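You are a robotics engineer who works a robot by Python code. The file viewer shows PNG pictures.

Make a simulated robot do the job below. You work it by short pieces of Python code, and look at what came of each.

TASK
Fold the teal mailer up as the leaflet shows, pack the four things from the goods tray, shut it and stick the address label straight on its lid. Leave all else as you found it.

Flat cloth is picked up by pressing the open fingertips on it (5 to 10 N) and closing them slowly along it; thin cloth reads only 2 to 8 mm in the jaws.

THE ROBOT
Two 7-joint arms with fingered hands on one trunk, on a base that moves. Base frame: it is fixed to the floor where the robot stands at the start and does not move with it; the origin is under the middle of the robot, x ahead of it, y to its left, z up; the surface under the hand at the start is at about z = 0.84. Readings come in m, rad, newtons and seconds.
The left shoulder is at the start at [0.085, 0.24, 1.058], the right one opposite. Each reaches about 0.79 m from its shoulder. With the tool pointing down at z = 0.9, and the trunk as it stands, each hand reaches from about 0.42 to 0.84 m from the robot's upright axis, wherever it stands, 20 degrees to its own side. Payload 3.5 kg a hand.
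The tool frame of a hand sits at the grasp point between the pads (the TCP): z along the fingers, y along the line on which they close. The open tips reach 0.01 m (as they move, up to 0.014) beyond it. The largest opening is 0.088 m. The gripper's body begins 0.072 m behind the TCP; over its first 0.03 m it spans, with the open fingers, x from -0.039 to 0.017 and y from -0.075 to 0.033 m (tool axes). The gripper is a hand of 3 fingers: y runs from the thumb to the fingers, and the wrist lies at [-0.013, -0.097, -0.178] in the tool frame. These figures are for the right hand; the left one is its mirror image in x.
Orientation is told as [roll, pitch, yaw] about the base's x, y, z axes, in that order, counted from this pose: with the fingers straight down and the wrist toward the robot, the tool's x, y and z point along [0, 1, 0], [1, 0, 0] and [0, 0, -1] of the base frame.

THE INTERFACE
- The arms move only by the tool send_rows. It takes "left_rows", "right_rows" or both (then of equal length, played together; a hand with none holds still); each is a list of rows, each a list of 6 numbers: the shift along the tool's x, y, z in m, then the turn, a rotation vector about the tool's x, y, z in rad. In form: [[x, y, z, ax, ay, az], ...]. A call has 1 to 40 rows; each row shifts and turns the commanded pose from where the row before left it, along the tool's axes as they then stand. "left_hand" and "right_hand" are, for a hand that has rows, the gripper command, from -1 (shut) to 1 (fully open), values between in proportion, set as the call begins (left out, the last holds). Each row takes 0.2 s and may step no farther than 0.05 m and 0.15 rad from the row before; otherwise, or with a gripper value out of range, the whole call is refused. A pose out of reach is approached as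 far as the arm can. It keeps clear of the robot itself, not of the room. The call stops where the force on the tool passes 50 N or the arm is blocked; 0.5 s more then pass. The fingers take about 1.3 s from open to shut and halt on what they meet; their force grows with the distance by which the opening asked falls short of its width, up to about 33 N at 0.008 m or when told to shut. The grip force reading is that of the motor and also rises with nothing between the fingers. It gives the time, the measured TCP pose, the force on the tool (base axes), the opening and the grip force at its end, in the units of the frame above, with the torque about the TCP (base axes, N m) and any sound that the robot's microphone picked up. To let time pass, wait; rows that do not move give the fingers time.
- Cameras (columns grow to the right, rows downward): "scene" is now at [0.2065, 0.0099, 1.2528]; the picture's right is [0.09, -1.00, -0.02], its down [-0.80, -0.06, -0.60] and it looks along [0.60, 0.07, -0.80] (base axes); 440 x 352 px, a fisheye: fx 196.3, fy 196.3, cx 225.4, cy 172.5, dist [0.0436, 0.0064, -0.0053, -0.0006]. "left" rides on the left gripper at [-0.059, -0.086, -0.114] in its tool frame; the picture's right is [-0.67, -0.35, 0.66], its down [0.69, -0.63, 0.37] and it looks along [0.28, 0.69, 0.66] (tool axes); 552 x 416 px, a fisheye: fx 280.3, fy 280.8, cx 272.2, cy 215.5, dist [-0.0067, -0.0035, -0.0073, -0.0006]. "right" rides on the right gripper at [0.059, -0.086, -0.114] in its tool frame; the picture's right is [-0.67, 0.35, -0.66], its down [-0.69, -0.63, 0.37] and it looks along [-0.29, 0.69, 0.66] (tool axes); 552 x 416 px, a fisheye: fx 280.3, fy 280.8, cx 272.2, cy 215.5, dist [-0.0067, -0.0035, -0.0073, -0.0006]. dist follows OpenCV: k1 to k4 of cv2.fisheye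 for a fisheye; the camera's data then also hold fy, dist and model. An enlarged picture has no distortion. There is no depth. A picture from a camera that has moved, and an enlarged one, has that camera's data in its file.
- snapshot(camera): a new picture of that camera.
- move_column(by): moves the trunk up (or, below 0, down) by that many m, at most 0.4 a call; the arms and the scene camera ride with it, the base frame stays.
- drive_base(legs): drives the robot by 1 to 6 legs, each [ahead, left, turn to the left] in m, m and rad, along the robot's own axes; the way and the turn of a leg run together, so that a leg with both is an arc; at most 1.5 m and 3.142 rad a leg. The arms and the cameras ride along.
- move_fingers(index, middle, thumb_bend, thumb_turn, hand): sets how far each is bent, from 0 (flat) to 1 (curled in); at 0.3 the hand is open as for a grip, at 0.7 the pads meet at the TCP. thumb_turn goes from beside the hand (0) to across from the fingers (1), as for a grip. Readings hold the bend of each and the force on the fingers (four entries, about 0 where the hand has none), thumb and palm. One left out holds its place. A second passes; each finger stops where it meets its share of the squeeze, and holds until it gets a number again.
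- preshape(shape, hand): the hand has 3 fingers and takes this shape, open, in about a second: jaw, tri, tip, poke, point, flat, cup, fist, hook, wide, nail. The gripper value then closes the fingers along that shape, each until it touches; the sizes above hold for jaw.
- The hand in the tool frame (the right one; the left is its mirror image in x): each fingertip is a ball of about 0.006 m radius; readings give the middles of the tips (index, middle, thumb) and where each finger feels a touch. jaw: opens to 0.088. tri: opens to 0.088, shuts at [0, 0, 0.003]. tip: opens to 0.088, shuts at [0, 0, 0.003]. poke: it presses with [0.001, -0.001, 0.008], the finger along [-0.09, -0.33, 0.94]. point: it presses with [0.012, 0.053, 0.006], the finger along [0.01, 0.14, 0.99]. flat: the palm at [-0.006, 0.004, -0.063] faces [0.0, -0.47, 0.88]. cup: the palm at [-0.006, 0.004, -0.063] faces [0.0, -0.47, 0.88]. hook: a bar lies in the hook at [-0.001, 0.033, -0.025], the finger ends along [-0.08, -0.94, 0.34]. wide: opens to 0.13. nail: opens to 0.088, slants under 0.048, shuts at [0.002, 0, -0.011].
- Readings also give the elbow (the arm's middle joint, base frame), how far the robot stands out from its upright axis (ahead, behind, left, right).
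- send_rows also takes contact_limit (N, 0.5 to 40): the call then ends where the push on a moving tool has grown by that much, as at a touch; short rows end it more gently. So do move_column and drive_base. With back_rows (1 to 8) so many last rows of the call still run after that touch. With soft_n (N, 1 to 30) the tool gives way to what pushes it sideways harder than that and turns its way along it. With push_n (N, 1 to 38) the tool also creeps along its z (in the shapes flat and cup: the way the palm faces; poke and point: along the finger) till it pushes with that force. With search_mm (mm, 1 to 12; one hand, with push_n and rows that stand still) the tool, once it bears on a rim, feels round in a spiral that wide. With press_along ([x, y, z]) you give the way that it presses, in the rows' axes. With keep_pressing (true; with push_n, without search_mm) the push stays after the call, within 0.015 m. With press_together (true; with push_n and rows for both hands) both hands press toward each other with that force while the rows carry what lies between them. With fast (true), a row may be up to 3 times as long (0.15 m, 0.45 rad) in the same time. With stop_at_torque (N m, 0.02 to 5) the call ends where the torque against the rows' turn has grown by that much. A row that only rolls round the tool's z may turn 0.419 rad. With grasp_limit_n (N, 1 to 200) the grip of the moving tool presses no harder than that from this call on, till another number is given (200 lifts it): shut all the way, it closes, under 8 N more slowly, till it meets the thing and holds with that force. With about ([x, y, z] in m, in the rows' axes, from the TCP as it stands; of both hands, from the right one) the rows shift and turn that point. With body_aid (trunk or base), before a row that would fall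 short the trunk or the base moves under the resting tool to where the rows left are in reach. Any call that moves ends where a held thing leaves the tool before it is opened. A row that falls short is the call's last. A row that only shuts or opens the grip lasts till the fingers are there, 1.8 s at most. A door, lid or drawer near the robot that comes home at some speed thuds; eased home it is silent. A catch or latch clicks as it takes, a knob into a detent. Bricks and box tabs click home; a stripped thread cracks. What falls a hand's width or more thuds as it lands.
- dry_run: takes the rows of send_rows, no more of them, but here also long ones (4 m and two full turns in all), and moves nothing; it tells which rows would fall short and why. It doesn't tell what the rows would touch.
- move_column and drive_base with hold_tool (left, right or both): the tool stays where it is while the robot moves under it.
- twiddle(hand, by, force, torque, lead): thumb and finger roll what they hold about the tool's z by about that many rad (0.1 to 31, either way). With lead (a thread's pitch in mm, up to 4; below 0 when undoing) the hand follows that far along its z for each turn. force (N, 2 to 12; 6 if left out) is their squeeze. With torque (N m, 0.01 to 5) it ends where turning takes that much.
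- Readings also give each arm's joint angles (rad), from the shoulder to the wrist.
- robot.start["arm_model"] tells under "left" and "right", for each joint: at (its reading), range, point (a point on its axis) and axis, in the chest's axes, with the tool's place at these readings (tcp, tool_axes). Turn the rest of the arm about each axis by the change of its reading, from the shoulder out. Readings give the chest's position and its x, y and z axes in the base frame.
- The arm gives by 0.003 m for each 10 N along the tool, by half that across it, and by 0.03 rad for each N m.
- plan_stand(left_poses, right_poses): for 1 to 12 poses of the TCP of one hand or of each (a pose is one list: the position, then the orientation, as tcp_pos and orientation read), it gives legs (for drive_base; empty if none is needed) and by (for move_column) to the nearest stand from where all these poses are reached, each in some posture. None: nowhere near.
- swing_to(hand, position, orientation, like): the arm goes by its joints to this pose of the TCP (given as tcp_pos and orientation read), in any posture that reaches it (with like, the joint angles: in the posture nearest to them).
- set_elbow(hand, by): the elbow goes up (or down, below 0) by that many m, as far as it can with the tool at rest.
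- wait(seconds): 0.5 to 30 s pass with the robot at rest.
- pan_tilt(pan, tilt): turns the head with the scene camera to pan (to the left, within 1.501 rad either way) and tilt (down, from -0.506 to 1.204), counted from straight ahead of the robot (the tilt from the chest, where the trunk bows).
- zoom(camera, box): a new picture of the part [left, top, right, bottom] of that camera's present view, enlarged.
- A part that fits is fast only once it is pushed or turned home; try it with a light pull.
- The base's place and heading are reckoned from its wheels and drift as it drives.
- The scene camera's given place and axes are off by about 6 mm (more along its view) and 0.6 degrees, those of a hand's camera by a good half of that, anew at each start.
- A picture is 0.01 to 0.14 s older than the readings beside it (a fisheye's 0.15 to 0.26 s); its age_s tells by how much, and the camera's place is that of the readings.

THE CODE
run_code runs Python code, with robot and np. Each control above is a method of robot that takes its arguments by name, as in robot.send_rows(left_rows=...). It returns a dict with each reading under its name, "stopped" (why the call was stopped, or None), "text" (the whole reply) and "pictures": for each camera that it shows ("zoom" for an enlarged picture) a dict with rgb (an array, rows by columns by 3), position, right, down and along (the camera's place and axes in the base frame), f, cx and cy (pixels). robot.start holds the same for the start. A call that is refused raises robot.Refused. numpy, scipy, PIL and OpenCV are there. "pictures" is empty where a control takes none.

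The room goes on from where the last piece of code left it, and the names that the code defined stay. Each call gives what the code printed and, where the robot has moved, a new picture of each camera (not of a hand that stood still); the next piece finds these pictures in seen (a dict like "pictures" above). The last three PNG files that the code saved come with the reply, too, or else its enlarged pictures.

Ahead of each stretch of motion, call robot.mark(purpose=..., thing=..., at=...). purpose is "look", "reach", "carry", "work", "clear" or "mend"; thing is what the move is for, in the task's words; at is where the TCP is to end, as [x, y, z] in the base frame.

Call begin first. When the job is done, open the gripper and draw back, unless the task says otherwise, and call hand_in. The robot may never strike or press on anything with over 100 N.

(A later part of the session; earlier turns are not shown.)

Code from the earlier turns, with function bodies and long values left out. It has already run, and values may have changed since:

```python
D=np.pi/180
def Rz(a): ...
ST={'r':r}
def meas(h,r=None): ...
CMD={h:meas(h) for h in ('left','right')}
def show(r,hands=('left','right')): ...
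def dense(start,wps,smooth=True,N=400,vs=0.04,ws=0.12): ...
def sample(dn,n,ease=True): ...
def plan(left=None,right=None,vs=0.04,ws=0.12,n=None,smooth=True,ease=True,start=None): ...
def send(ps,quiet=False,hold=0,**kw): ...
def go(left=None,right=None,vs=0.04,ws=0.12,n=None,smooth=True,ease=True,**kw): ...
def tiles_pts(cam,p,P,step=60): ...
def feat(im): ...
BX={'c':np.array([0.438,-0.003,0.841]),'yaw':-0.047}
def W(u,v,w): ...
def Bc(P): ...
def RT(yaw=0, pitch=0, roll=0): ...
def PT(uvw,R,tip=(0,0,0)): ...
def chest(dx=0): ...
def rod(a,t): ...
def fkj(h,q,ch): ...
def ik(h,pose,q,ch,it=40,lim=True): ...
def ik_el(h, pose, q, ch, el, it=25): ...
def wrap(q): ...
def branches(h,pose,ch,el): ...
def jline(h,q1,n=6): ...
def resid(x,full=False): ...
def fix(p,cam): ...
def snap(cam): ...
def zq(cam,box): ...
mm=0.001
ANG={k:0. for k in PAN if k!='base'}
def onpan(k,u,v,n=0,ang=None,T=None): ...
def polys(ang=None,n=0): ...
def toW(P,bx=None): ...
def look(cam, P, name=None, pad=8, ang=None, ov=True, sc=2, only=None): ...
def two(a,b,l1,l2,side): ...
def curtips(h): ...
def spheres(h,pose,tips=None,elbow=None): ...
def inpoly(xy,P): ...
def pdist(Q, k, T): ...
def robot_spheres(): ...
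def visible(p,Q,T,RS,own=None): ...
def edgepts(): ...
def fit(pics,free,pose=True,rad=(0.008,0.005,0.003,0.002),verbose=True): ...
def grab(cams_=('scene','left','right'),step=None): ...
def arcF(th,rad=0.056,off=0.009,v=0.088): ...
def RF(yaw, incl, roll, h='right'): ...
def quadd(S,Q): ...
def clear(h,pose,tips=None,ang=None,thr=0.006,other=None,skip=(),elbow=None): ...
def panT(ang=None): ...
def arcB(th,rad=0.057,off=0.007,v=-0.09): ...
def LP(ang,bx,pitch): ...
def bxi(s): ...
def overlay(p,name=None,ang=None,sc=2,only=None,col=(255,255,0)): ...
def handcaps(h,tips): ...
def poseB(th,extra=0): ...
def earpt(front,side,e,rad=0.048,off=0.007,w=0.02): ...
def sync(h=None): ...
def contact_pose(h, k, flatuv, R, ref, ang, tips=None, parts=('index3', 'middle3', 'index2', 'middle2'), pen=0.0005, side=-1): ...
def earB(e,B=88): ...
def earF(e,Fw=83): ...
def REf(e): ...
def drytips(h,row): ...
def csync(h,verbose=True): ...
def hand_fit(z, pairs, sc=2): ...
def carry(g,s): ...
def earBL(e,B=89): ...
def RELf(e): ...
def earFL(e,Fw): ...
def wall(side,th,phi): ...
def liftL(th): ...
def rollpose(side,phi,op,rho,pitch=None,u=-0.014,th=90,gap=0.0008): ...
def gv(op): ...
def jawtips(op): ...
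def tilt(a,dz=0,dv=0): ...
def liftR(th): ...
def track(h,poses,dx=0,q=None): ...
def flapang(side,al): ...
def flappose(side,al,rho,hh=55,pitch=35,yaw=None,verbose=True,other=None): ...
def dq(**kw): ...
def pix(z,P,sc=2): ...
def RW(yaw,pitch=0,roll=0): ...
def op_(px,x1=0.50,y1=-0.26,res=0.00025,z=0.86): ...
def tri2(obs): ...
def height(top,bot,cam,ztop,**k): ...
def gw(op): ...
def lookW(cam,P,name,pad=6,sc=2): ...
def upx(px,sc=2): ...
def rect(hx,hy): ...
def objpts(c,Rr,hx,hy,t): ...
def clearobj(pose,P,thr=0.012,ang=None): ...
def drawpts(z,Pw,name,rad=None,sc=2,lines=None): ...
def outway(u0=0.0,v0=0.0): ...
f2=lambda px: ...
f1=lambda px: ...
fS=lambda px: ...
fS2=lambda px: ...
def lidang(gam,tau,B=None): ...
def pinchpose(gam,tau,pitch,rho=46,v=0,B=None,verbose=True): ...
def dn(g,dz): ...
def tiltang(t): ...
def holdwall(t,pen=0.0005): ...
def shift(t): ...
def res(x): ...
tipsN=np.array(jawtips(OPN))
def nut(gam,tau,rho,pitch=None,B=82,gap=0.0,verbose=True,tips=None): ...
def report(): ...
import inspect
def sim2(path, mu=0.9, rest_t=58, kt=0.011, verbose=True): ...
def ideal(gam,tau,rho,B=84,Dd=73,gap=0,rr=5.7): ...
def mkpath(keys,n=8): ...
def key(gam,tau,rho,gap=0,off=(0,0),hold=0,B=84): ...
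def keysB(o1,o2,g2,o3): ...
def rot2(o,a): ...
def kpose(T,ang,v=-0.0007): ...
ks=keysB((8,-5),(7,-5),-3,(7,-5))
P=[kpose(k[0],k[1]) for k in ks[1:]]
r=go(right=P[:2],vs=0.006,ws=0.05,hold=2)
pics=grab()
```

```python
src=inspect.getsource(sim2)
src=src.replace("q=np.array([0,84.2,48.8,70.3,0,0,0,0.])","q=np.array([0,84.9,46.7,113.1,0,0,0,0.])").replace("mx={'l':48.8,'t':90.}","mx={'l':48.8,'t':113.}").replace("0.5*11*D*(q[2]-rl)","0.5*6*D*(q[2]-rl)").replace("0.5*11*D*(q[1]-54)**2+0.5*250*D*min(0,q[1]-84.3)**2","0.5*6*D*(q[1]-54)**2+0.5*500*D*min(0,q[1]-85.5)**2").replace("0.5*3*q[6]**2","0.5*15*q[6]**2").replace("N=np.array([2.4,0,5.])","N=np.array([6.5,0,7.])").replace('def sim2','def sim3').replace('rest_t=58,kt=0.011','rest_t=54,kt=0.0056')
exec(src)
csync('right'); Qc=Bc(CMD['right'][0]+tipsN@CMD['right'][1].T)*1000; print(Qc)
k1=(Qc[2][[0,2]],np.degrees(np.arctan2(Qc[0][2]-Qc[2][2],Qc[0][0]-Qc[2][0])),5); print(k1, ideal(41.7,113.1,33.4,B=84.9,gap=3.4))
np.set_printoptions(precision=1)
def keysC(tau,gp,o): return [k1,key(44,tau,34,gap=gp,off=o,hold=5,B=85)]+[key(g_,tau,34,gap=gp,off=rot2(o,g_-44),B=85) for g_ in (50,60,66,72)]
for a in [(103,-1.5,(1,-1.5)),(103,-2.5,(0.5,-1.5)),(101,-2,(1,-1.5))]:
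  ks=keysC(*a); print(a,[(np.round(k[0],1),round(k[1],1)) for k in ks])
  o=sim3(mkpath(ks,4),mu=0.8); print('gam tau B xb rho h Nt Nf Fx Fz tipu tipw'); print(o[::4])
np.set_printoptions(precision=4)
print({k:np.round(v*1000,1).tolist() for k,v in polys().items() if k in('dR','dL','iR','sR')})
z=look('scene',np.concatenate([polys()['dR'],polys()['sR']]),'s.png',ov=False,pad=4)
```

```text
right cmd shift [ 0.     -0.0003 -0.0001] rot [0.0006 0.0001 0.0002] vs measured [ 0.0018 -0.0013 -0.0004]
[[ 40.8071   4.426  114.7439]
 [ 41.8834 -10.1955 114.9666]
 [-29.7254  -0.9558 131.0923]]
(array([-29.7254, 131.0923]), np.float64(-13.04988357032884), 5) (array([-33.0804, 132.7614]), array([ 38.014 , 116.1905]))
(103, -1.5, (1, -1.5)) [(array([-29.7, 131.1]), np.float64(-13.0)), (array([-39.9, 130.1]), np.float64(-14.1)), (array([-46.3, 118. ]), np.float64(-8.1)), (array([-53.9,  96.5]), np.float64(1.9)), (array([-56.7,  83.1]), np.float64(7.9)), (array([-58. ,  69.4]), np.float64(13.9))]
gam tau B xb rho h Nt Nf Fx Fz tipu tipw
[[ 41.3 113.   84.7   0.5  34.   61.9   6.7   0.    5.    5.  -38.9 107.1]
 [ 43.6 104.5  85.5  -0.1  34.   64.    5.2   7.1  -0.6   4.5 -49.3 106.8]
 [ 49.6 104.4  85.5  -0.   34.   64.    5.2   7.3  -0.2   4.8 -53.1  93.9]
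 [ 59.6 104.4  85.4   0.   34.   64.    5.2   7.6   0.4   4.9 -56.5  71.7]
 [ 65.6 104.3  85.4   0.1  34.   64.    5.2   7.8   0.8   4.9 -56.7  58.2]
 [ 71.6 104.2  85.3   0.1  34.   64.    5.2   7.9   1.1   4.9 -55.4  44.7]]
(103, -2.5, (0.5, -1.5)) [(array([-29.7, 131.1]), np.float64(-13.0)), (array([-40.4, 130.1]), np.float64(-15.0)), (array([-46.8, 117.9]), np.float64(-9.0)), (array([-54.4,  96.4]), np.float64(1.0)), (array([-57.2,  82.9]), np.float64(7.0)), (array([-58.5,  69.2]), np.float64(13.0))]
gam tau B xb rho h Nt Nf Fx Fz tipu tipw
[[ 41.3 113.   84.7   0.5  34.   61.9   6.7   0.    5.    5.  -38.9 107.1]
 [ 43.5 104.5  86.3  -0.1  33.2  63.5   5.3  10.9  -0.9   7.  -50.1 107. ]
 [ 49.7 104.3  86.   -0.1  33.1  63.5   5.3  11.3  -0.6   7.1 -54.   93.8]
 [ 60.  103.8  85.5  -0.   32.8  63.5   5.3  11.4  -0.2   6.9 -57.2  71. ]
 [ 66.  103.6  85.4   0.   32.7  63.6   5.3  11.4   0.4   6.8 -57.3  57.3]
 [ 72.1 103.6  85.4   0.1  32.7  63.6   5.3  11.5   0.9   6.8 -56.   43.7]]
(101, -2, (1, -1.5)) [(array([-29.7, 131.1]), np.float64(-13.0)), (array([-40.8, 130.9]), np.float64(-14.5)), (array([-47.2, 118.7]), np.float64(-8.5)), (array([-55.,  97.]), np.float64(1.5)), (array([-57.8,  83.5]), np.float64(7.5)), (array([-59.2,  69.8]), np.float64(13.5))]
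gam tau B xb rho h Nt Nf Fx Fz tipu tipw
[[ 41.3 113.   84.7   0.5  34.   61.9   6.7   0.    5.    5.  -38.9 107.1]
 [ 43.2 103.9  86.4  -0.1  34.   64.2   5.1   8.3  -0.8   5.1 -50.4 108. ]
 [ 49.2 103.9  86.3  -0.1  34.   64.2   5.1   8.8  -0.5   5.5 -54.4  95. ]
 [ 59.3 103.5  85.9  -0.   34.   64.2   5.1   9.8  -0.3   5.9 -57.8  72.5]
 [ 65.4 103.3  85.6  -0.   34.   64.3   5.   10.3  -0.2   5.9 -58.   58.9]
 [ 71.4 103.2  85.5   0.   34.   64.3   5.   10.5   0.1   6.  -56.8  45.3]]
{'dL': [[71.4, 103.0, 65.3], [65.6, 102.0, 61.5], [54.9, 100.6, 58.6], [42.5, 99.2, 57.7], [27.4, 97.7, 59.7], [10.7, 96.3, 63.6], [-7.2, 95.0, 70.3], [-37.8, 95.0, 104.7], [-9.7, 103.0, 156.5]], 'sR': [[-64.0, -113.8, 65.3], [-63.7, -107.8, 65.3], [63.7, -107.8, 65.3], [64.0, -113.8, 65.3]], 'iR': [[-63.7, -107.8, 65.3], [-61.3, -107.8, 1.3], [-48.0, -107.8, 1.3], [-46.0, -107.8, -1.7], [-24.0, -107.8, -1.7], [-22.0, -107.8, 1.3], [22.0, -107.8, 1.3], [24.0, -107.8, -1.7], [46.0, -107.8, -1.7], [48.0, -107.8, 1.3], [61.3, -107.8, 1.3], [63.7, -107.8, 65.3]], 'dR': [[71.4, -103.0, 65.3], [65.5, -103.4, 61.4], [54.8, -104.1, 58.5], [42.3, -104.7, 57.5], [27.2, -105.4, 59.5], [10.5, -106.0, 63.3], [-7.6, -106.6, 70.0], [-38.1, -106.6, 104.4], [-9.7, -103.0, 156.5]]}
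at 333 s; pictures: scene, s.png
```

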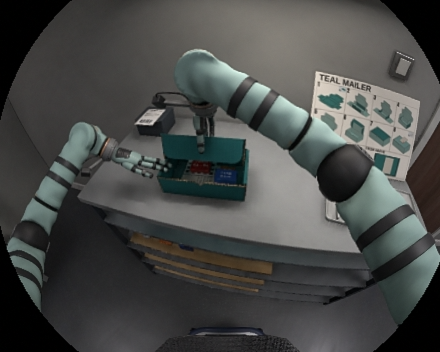

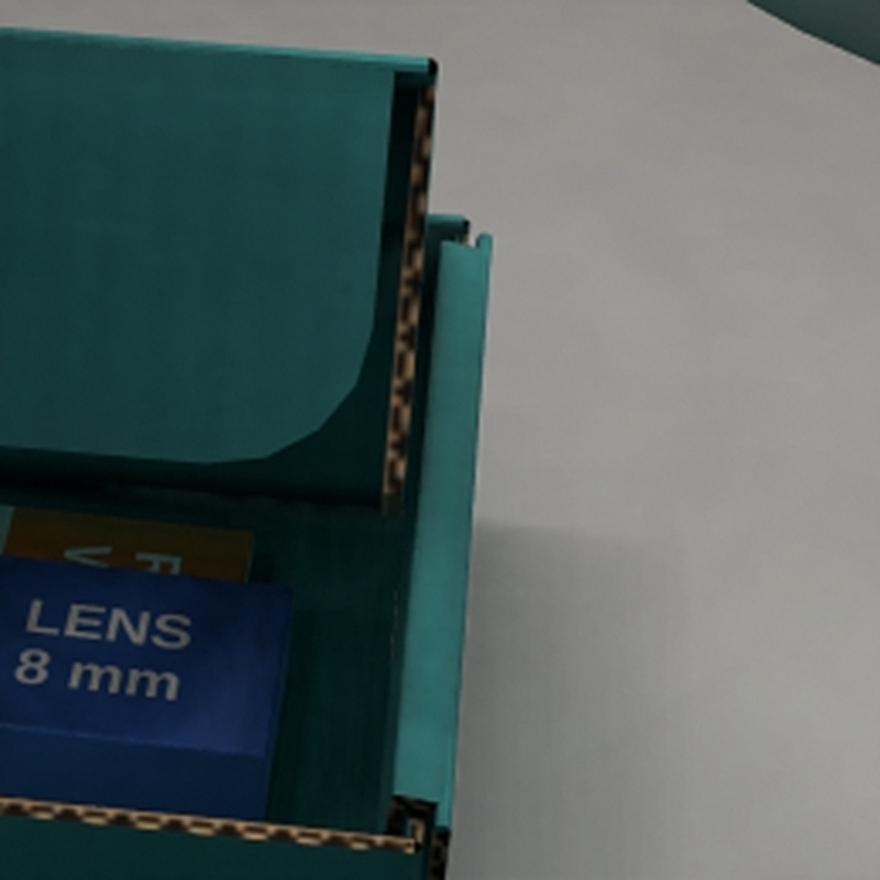

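```python
ks=keysC(103,-1.5,(1,-1.5)); PC=[kpose(k[0],k[1],v=-0.001) for k in ks[1:]]
robot.mark(purpose='work',thing='mailer lid and its tuck',at=[float(x) for x in PC[0][0]])
r=go(right=PC[:1],vs=0.004,ws=0.05,hold=0)
ANG.update(lidang(43.6,104,85.3)); pics=grab(); fit(pics,['B','lid','tuck']); report()
csync('left'); gl=CMD['left']; tl=np.array(ST['r']['left_fingertips']); print(Bc(meas('left')[0]+tl@meas('left')[1].T)*1000, Bc(gl[0]+tl@gl[1].T)*1000)
print(r['left_force'],r['right_force'],r['right_finger forces'])
```

```text
t 333.9 stopped None
  right p [0.4908 0.0585 0.9671] o [-0.2 13.2 -6.8] F [0.0, 0.4, 5.9] T [-0.1, -0.3, 0.02] op 0.0616 gf 0.0 ff [1.4, 6.0, 0.0, 0.1, 3.8, 0.1] q [ 1.77  0.27 -0.84  1.11  1.69 -2.23  1.93]
  >> left_touch: [[-0.0102, 0.0709, -0.0268], [0.0085, 0.0747, -0.0261], -]
  >> right_touch: [[0.0046, 0.0351, 0.0069], [-0.0092, 0.0388, 0.01], [0.0001, -0.0299, 0.0042]]
  >> right joints allow a turn about the tool's z of: [0.698, -1.745]
  off right [0.0019 0.0011 0.0017] 0.006
fit c [0.4931 0.058  0.8416] yaw -7.11 {'B': (np.float64(86.0), 6), 'lid': (np.float64(48.6), 21), 'tuck': (np.float64(107.0), 207)} n 945 inl 0.80
gamma 44.5 tau 107.0 thumb rho 30.7 n -3.5 finger h 61.6 n -9.4 tip [-48.2   0.  103.9] tip radius 126.3 wall distance 140.6
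left cmd shift [-0.0003  0.002  -0.004 ] rot [0.007  0.0012 0.0012] vs measured [ 0.0008  0.0045 -0.0089]
[[-41.4483  98.0463  61.7927]
 [-20.2112  91.6803  60.146 ]
 [-70.9862 129.8389  72.5648]] [[-40.987  101.4223  50.3877]
 [-19.7752  95.0892  48.3381]
 [-70.3789 132.876   62.4742]]
[0.9, -5.6, 16.6] [0.0, 0.4, 5.9] [1.4, 6.0, 0.0, 0.1, 3.8, 0.1]
at 334 s; pictures: scene, right, left, 1892_zoom.png, 1893_zoom.png, 1894_zoom.png
```

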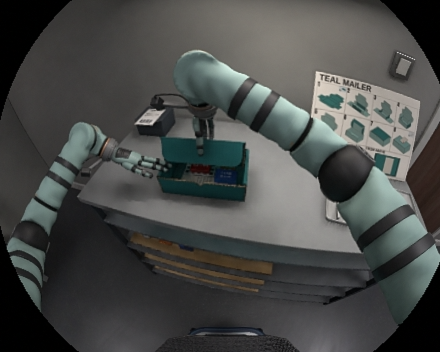

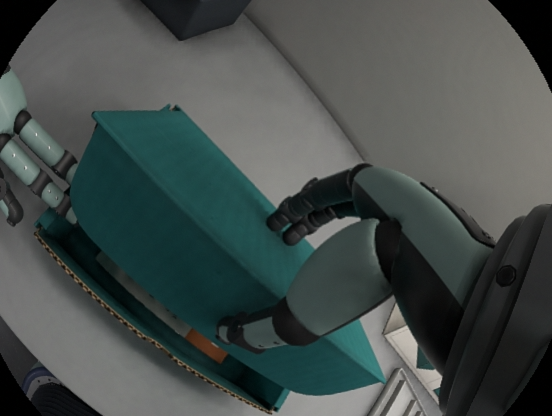

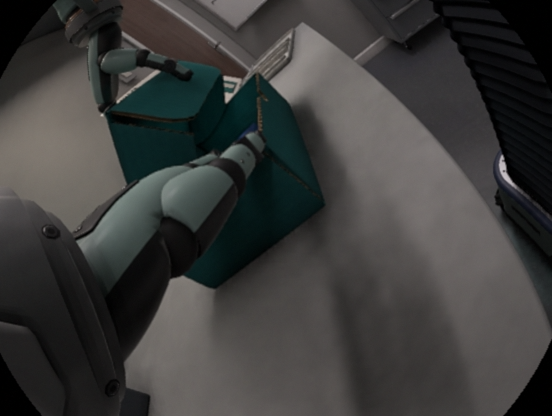

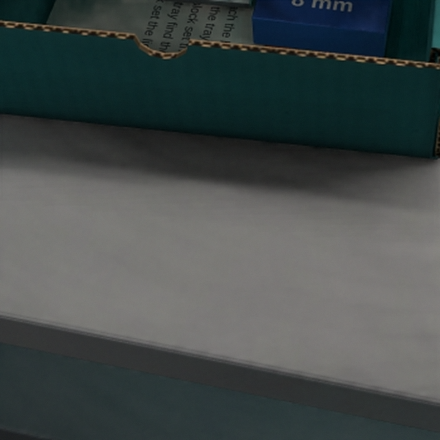

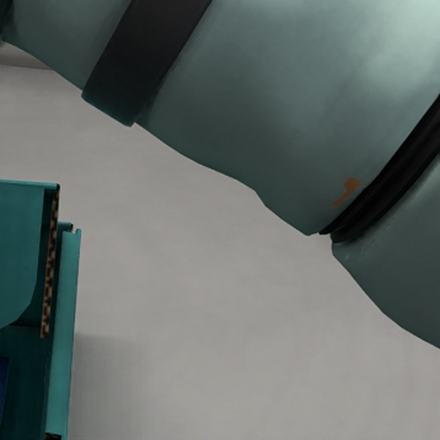

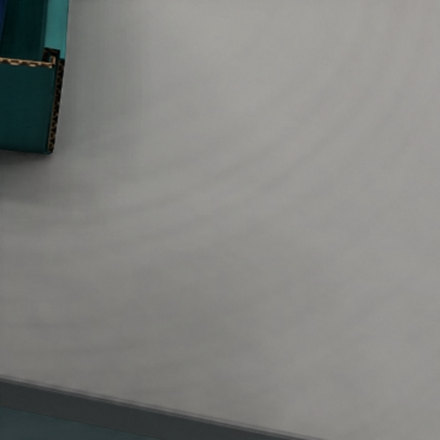

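```python
Rl=gl[1]; Rb=Rz(BX['yaw'])
def offL(du,dv,dw): return (gl[0]+Rb@np.array([du,dv,dw])*mm,Rl)
WL=[offL(0,-2,11),offL(-5,5,19),offL(-12,22,26),offL(-15,60,45)]
for p in sample(dense(CMD['left'],WL,True,vs=0.01,ws=0.1),12,False): print(np.round(Bc(p[0]+tl[1]@p[1].T)*1000),clear('left',p,tl,thr=0.006))
print(dq(left=WL))
```

```text
[-20.  93.  55.] middle2/sL -7, index2/sL -7, middle2/iL -7, middle3/sL -7, index3/sL -7, index3/iL -6, index2/oL -6
[-21.  94.  62.] index3/sL -4, index3/iL -4, middle3/sL -2, middle3/iL -2, index2/sL -1, middle2/sL -1, middle2/iL -1
[-24.  99.  66.] index3/sL -4, index3/iL -4, index3/oL -2, middle3/sL -0, middle3/iL -0, middle3/oL 2, middle2/oL 3
[-27. 104.  70.] index3/sL -1, index3/oL -1, middle3/sL -0, middle3/iL -0, index3/iL 2, middle3/oL 3, middle3/eFL 4
[-30. 110.  72.] middle3/sL -1, middle3/iL -1, middle3/oL 2, middle3/eFL 4, index3/sL 4, index3/oL 4
[-32. 117.  74.] middle3/sL 2, middle3/oL 2, middle3/iL 3, middle3/eFL 6
[-33. 123.  77.] 
[-33. 130.  80.] 
[-34. 136.  83.] 
[-34. 143.  87.] 
[-35. 149.  90.] 
[-35. 155.  93.] 
every row is in reach
at 334 s; pictures: scene
```

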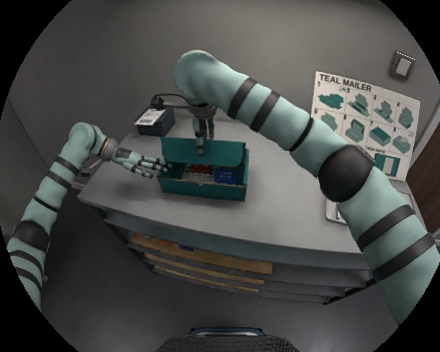

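```python
WL=[offL(0,-2,12),offL(-5,2,23),offL(-12,20,31),offL(-15,60,48)]
pl=plan(left=WL,n=8)['left']
for p in pl: print(np.round(Bc(p[0]+tl[1]@p[1].T)*1000),clear('left',p,tl,thr=0.006))
robot.mark(purpose='clear',thing='mailer side wall',at=[float(x) for x in WL[-1][0]])
r=send({'left':pl})
robot.mark(purpose='work',thing='mailer lid',at=[float(x) for x in PC[-1][0]])
r=go(right=PC[1:],vs=0.007,ws=0.06)
ANG.update(lidang(72,105,85.5)); pics=grab(); fit(pics,['B','lid']); report()
overlay(snap('left'),'l.png',None,2); overlay(snap('right'),'r.png',None,2)
z=look('scene',np.concatenate(list(polys().values())),'s.png')
```

```text
[-20.  93.  56.] index2/sL -7, middle2/sL -7, index3/sL -7, middle2/iL -7, middle3/sL -7, index3/iL -6, middle3/iL -6
[-23.  95.  68.] index3/sL -2, index3/iL -2, index3/oL 2, middle3/sL 3, middle3/iL 3, index2/sL 5, middle2/sL 5
[-28. 104.  75.] index3/oL 5, index3/sL 5, middle3/sL 5, middle3/iL 5
[-32. 116.  80.] 
[-33. 128.  85.] 
[-34. 140.  90.] 
[-35. 150.  94.] 
[-35. 155.  96.] 
t 337.2 stopped None
  left p [0.4625 0.3006 0.9055] o [  0.1 -11.1 -86.1] F [-0.2, 0.6, -0.6] T [0.02, -0.01, -0.01] op 0.0 gf 0.0 ff [0.0, 0.0, 0.0, 0.0, 0.0, 0.0] q [ 1.05  1.07 -0.37  1.25  2.57 -1.92 -0.56]
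  >> right_touch: [-, [-0.0083, 0.0355, 0.0104], [0.0005, -0.0319, 0.0037]]
  >> left joints allow a turn about the tool's z of: [0.349, -2.793]
t 339.7 stopped None
  right p [0.471  0.0616 0.9251] o [ -0.3 -14.7  -7. ] F [-0.4, 1.6, 4.7] T [-0.05, -0.22, 0.03] op 0.0611 gf 0.0 ff [0.1, 5.8, 0.0, 0.1, 3.3, 0.0] q [ 1.61  0.35 -1.07  1.62  1.25 -2.22  2.26]
  >> right_touch: [-, [-0.0091, 0.0368, 0.0099], [-0.0002, -0.0317, 0.0036]]
  >> right joints allow a turn about the tool's z of: [0.524, -2.793]
  off right [0.0013 0.0019 0.0026] 0.008
fit c [0.4922 0.0623 0.8416] yaw -7.66 {'B': (np.float64(86.3), 0), 'lid': (np.float64(76.9), 20)} n 422 inl 0.81
gamma 73.3 tau 105.0 thumb rho 30.4 n -2.0 finger h 61.1 n -8.9 tip [-55.2   0.   41.4] tip radius 128.3 wall distance 140.1
at 340 s; pictures: scene, right, left, l.png, r.png, s.png
```

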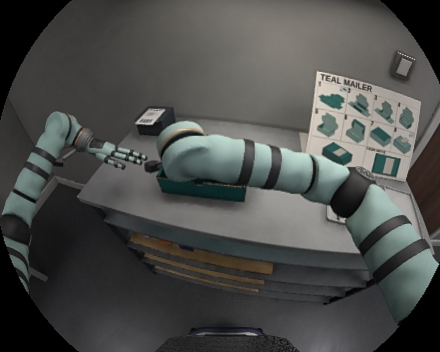

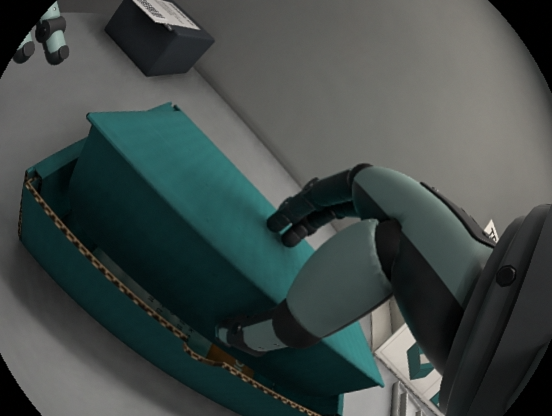

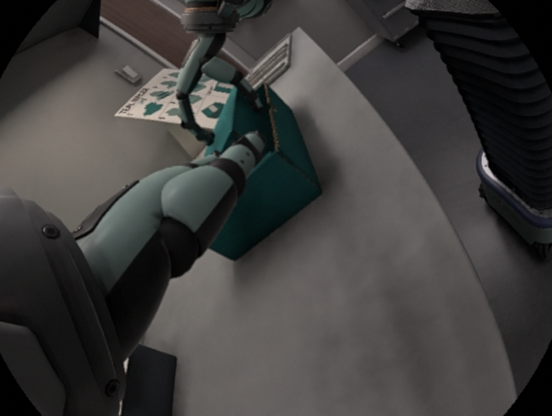

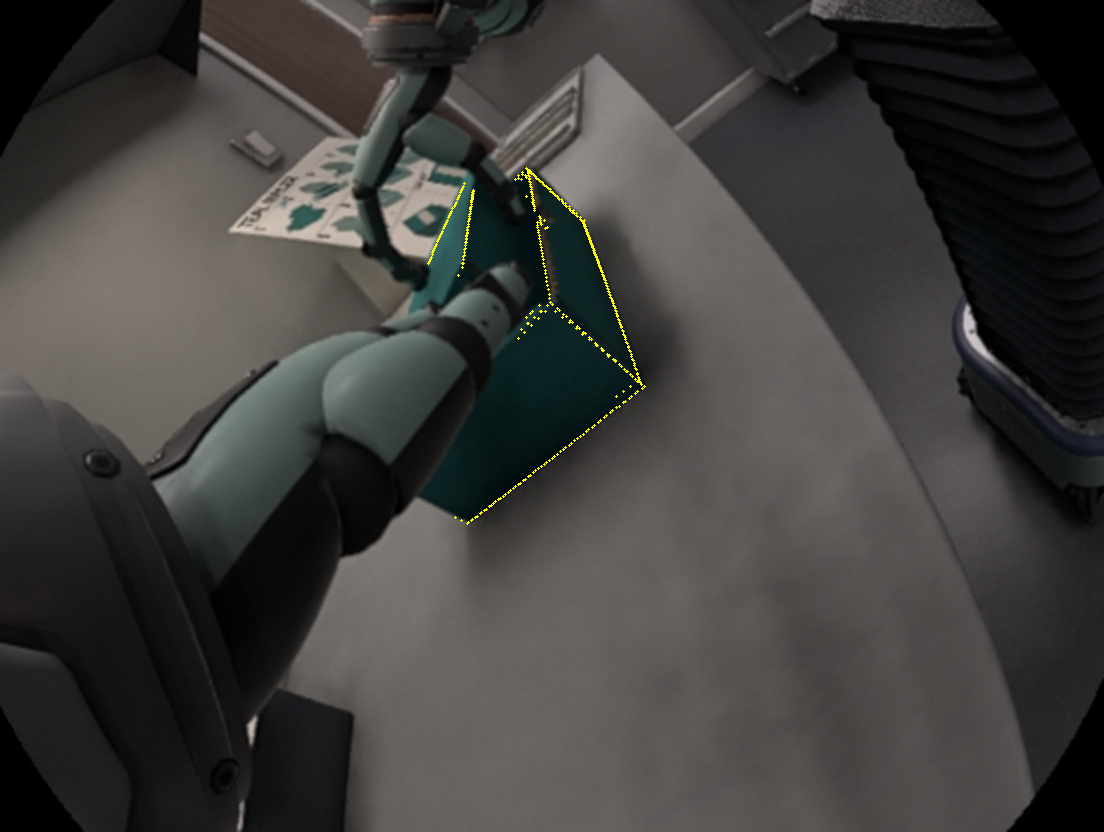

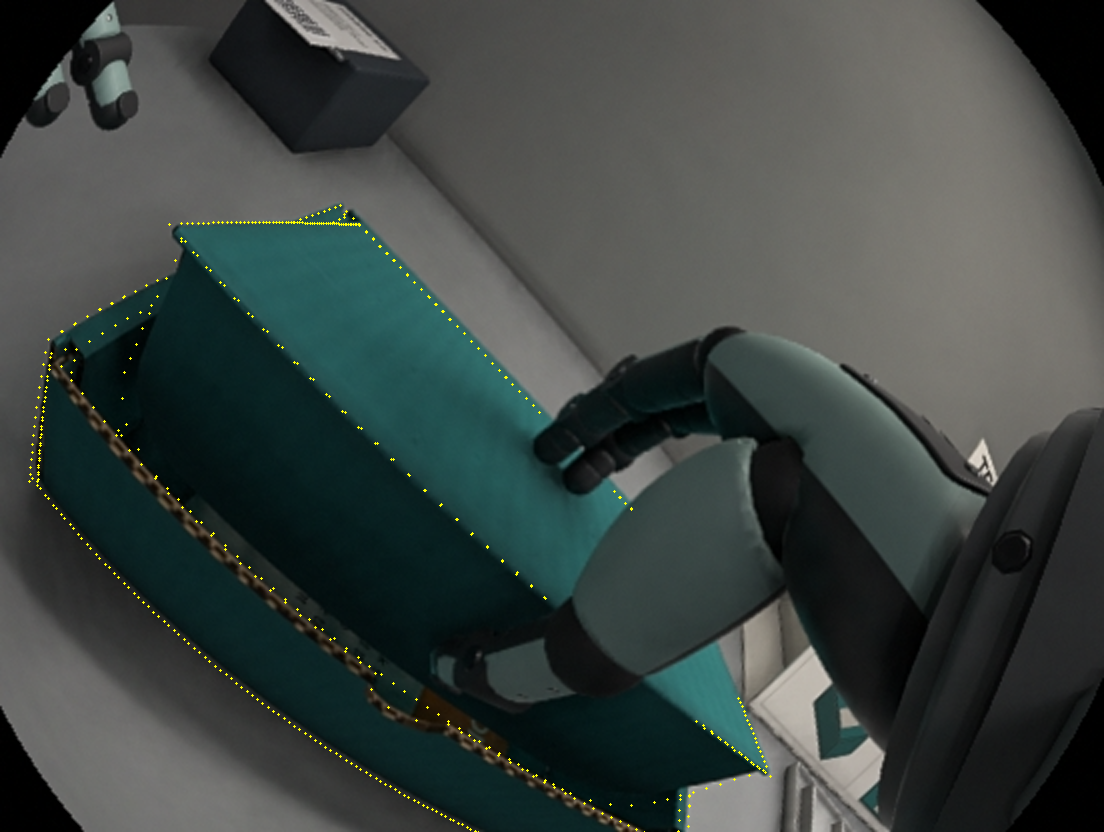

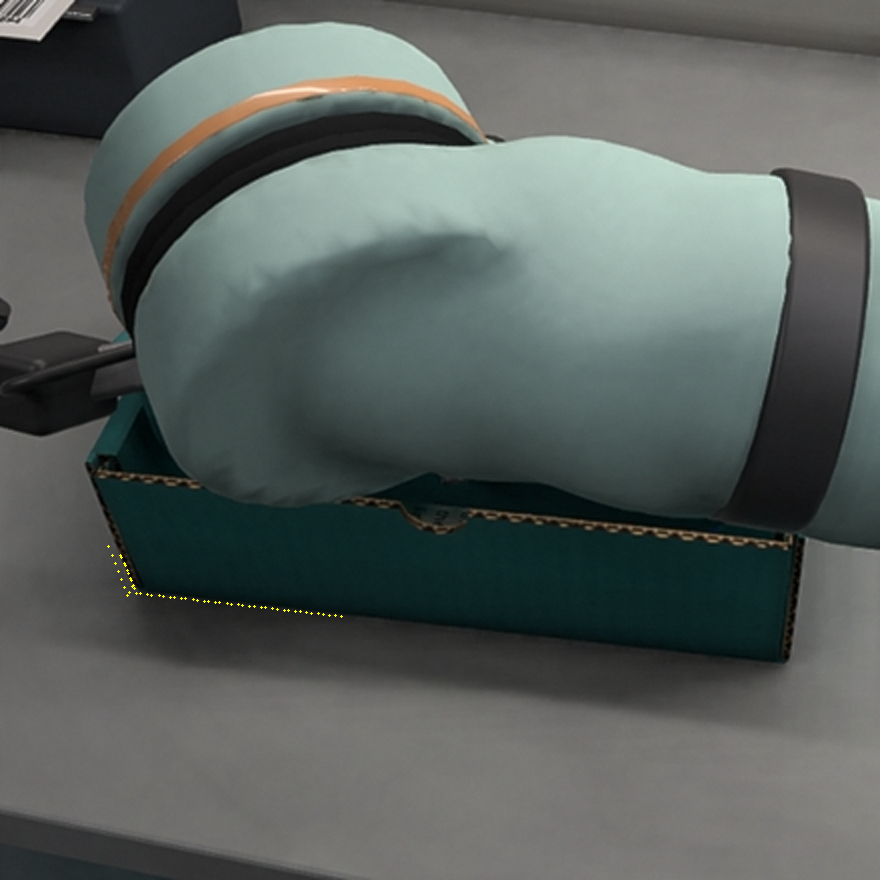

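```python
BX.update({'c':np.array([0.4931,0.058,0.8416]),'yaw':-7.0*D}); ANG.update(lidang(72.5,107,86))
fit(pics,['lid'],rad=(0.004,0.003,0.002)); report()
csync('right'); g0=CMD['right']; tr=np.array(ST['r']['right_fingertips'])
print(Bc(meas('right')[0]+tr@meas('right')[1].T)*1000); print(Bc(g0[0]+tr@g0[1].T)*1000)
tO=tr.copy(); tO[2]=[0,-0.05,0.001]
print(Bc(meas('right')[0]+tO[2]@meas('right')[1].T)*1000, clear('right',meas('right'),tO,ang=lidang(72.5,93,86),thr=0.008))
Fm=Bc(g0[0]+g0[1]@tr[1]); T0=panT(); fl=(Fm-T0['lid'][1])@T0['lid'][0]; print('middle tip in lid frame',fl*1000)
def lidpose(gam,B,pitch,dh=0,dn_=0,roll=0):
    T=panT(lidang(gam,85,B))['lid']; q=T[0]@(fl+[dh*mm,0,dn_*mm])+T[1]; R=RT(0,pitch,roll); return (toW(q)-R@tr[1],R)
for a,tau in [((76,86,6,-1.2),91),((81,86.5,-3,-2.6),88),((86,88,-9,-3.7),87),((91,90,-12,-4.5),85)]:
    p=lidpose(*a); print(a,np.round(Bc(p[0]+tO@p[1].T)*1000).tolist(),clear('right',p,tO,ang=lidang(a[0],tau,a[1]),thr=0.008))
overlay(snap('right'),'r.png',None,2)
```

```text
fit c [0.4923 0.0622 0.8416] yaw -7.70 {'lid': (np.float64(77.4), 20)} n 402 inl 0.80
gamma 73.4 tau 107.0 thumb rho 30.1 n -3.5 finger h 61.6 n -8.8 tip [-52.6   0.   41.1] tip radius 126.2 wall distance 140.5
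right cmd shift [0.     0.0005 0.0008] rot [-0.0004  0.0002 -0.0006] vs measured [-0.0013 -0.0014 -0.0018]
[[ 14.7844   1.7707  89.1664]
 [ 14.2891 -12.632   89.7031]
 [-55.4619  -3.2219  71.0274]]
[[ 13.7312   0.2982  87.1973]
 [ 13.2849 -14.1086  87.6598]
 [-56.5784  -4.8269  69.3429]]
[-69.0966  -3.9623  69.8238] index3/lid -0, middle3/lid 0, thumb2/tuck 0, thumb2/F 2
middle tip in lid frame [194.6007 -14.1086  -6.9565]
(76, 86, 6, -1.2) [[14.0, 0.0, 84.0], [13.0, -14.0, 85.0], [-72.0, -5.0, 78.0]] index3/lid -1, middle3/lid -1, thumb2/tuck 5, thumb2/F 8
(81, 86.5, -3, -2.6) [[13.0, 0.0, 79.0], [13.0, -14.0, 79.0], [-73.0, -5.0, 86.0]] index3/lid -2, middle3/lid -1, thumb2/lid 7, index2/lid 8, thumb2/tuck 8
(86, 88, -9, -3.7) [[11.0, 0.0, 74.0], [11.0, -14.0, 74.0], [-73.0, -5.0, 90.0]] index3/lid -2, middle3/lid -1, index2/lid 7, middle2/lid 7
(91, 90, -12, -4.5) [[9.0, 0.0, 68.0], [9.0, -14.0, 69.0], [-75.0, -5.0, 89.0]] index3/lid -2, middle3/lid -1, index2/lid 6, middle2/lid 6
at 340 s; pictures: scene, r.png
```

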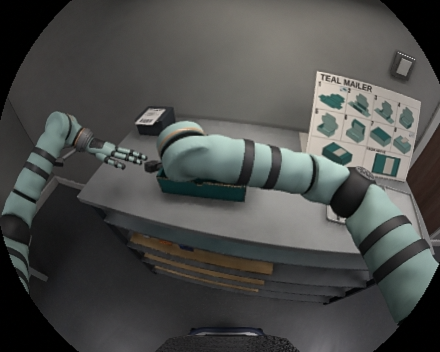

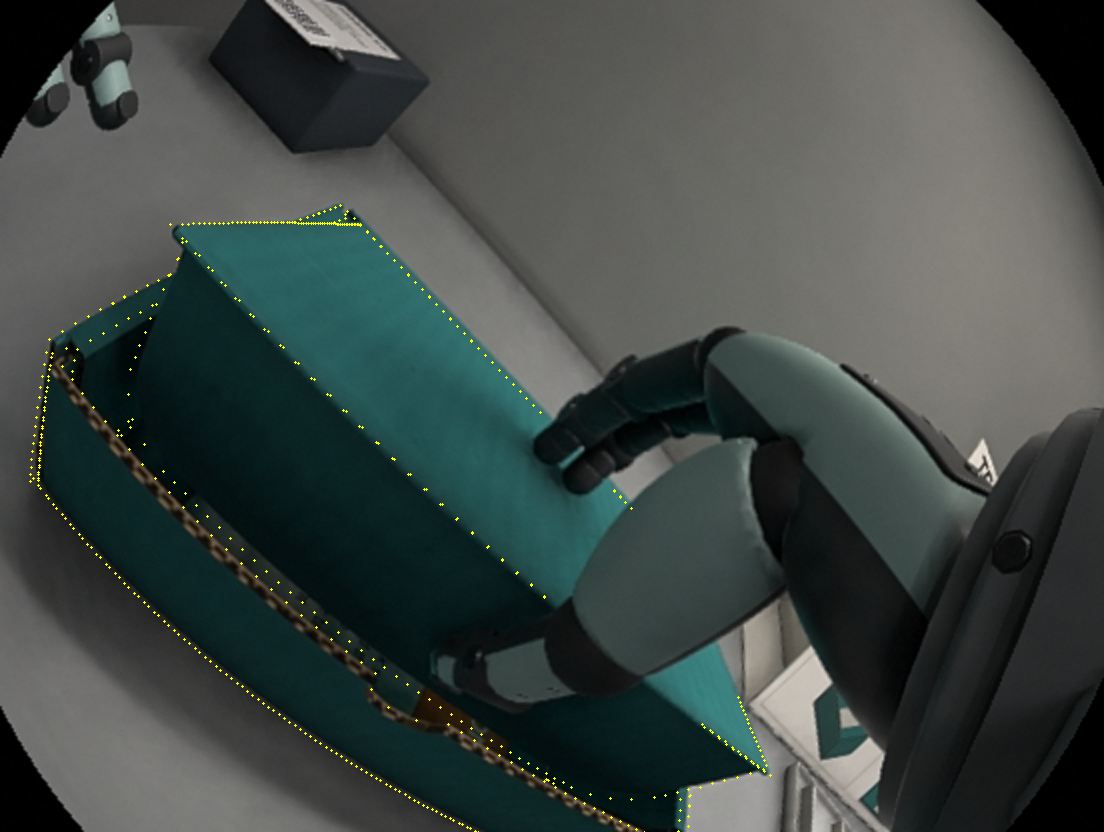

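```python
PD=[lidpose(*a) for a in [(76,86,6,-1.2),(81,86.5,-3,-2.6),(86,88,-9,-3.7),(91.5,90,-12,-4.5)]]
robot.mark(purpose='work',thing='mailer lid',at=[float(x) for x in PD[-1][0]])
r=robot.move_fingers(thumb_bend=0.33,hand='right'); ST['r']=r; show(r,('right',)); print(r['right_fingertips'])
r=go(right=PD,vs=0.004,ws=0.05,contact_limit=12,hold=1)
print([l for l in r['text'].split('\n') if 'sound' in l.lower() or 'click' in l.lower() or 'heard' in l.lower()])
ANG.update(lidang(91,86,89)); pics=grab(); fit(pics,['B','lid','F']); report()
overlay(snap('right'),'r.png',None,2)
z=look('scene',np.concatenate(list(polys().values())),'s.png',ov=False)
```

```text
t 341.0 stopped None
  right p [0.4694 0.0617 0.9235] o [ -0.2 -14.3  -7. ] F [-1.6, 1.5, 3.4] T [-0.01, -0.01, -0.06] op 0.0649 gf 2.0 ff [0.1, 2.1, 0.0, 0.0, 3.1, 0.0] q [ 1.61  0.35 -1.06  1.62  1.26 -2.22  2.26]
  >> right_touch: [-, [-0.0094, 0.0378, 0.0102], [-0.0041, -0.041, 0.0061]]
[[0.005, 0.0376, 0.003], [-0.008, 0.0372, 0.0025], [-0.0023, -0.0431, 0.0033]]
t 343.3 stopped stopped in row 10 (right hand): the held thing left the tool; the commanded pose is now the measured one
  right p [0.4697 0.062  0.9247] o [-0.1  6.2 -7.5] F [0.4, -0.1, 0.9] T [-0.01, 0.0, 0.0] op 0.0684 gf 0.5 ff [0.0, 0.9, 0.0, 0.0, 0.0, 0.0] q [ 1.66  0.31 -0.93  1.38  1.57 -2.21  2.11]
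  >> right_touch: [-, [-0.0058, 0.0364, 0.0103], -]
  >> right joints allow a turn about the tool's z of: [0.873, -2.094]
  >> stopped in row 10 (right hand): the held thing left the tool; the commanded pose is now the measured one
[]
fit c [0.4939 0.0586 0.8416] yaw -7.14 {'B': (np.float64(93.5), 0), 'lid': (np.float64(87.1), 0), 'F': (np.float64(89.1), 138)} n 749 inl 0.76
gamma 90.6 tau 86.0 thumb rho -23.2 n -6.6 finger h 50.3 n -13.5 tip [-70.5   0.    2.7] tip radius 146.9 wall distance 131.1
at 343 s; pictures: scene, right, r.png, s.png
```

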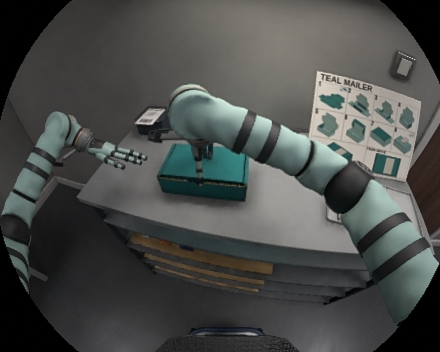

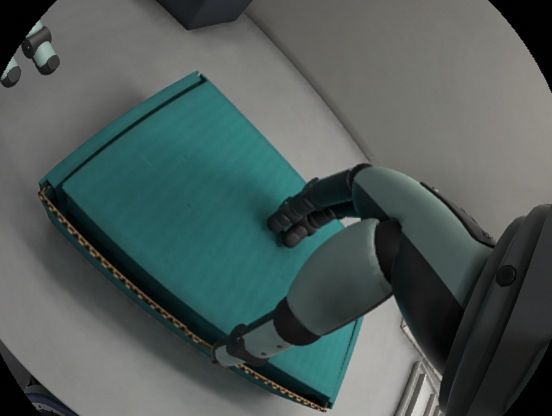

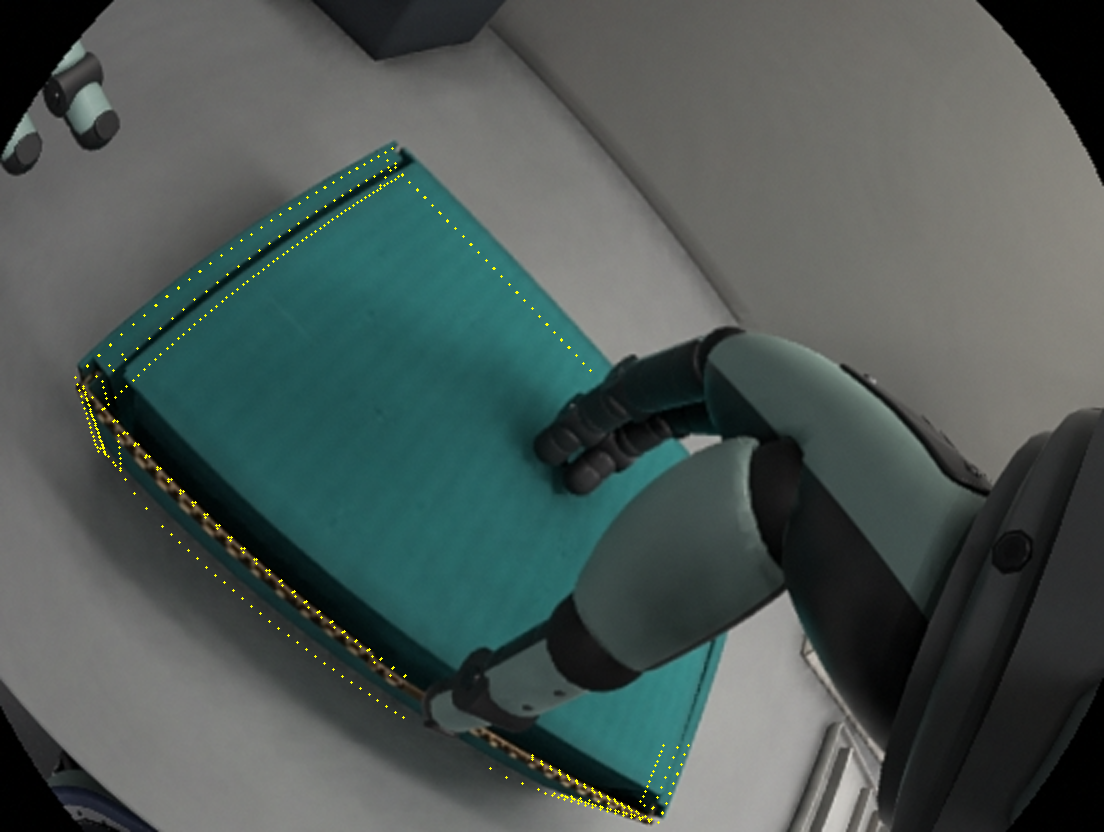

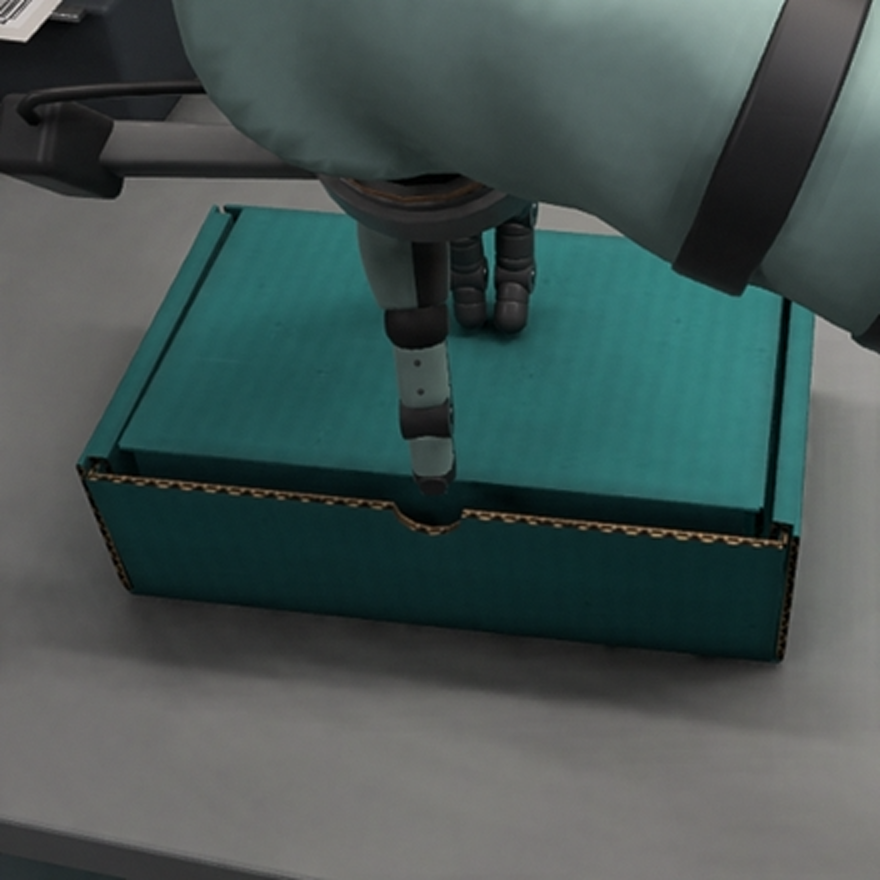

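```python
ANG.update(lidang(88,85,86)); fit(pics,['B','lid','F'],rad=(0.004,0.003,0.002)); report()
ALLP=[snap('left'),snap('right')]
tr=np.array(ST['r']['right_fingertips']); print(Bc(meas('right')[0]+tr@meas('right')[1].T)*1000)
overlay(snap('right'),'r.png',None,2); overlay(snap('left'),'l.png',None,2)
z=look('scene',np.concatenate(list(polys().values())),'s.png',ov=True)
```

```text
fit c [0.4942 0.0588 0.8416] yaw -7.17 {'B': (np.float64(86.9), 0), 'lid': (np.float64(91.7), 0), 'F': (np.float64(88.8), 229)} n 786 inl 0.74
gamma 88.6 tau 85.0 thumb rho -17.4 n -14.9 finger h 58.4 n -11.5 tip [-66.2   0.    7.6] tip radius 147.9 wall distance 138.8
[[ 12.3835   4.8946  76.0596]
 [ 10.3844  -8.7943  75.9798]
 [-71.4587  -2.2185  86.1588]]
at 343 s; pictures: r.png, l.png, s.png
```

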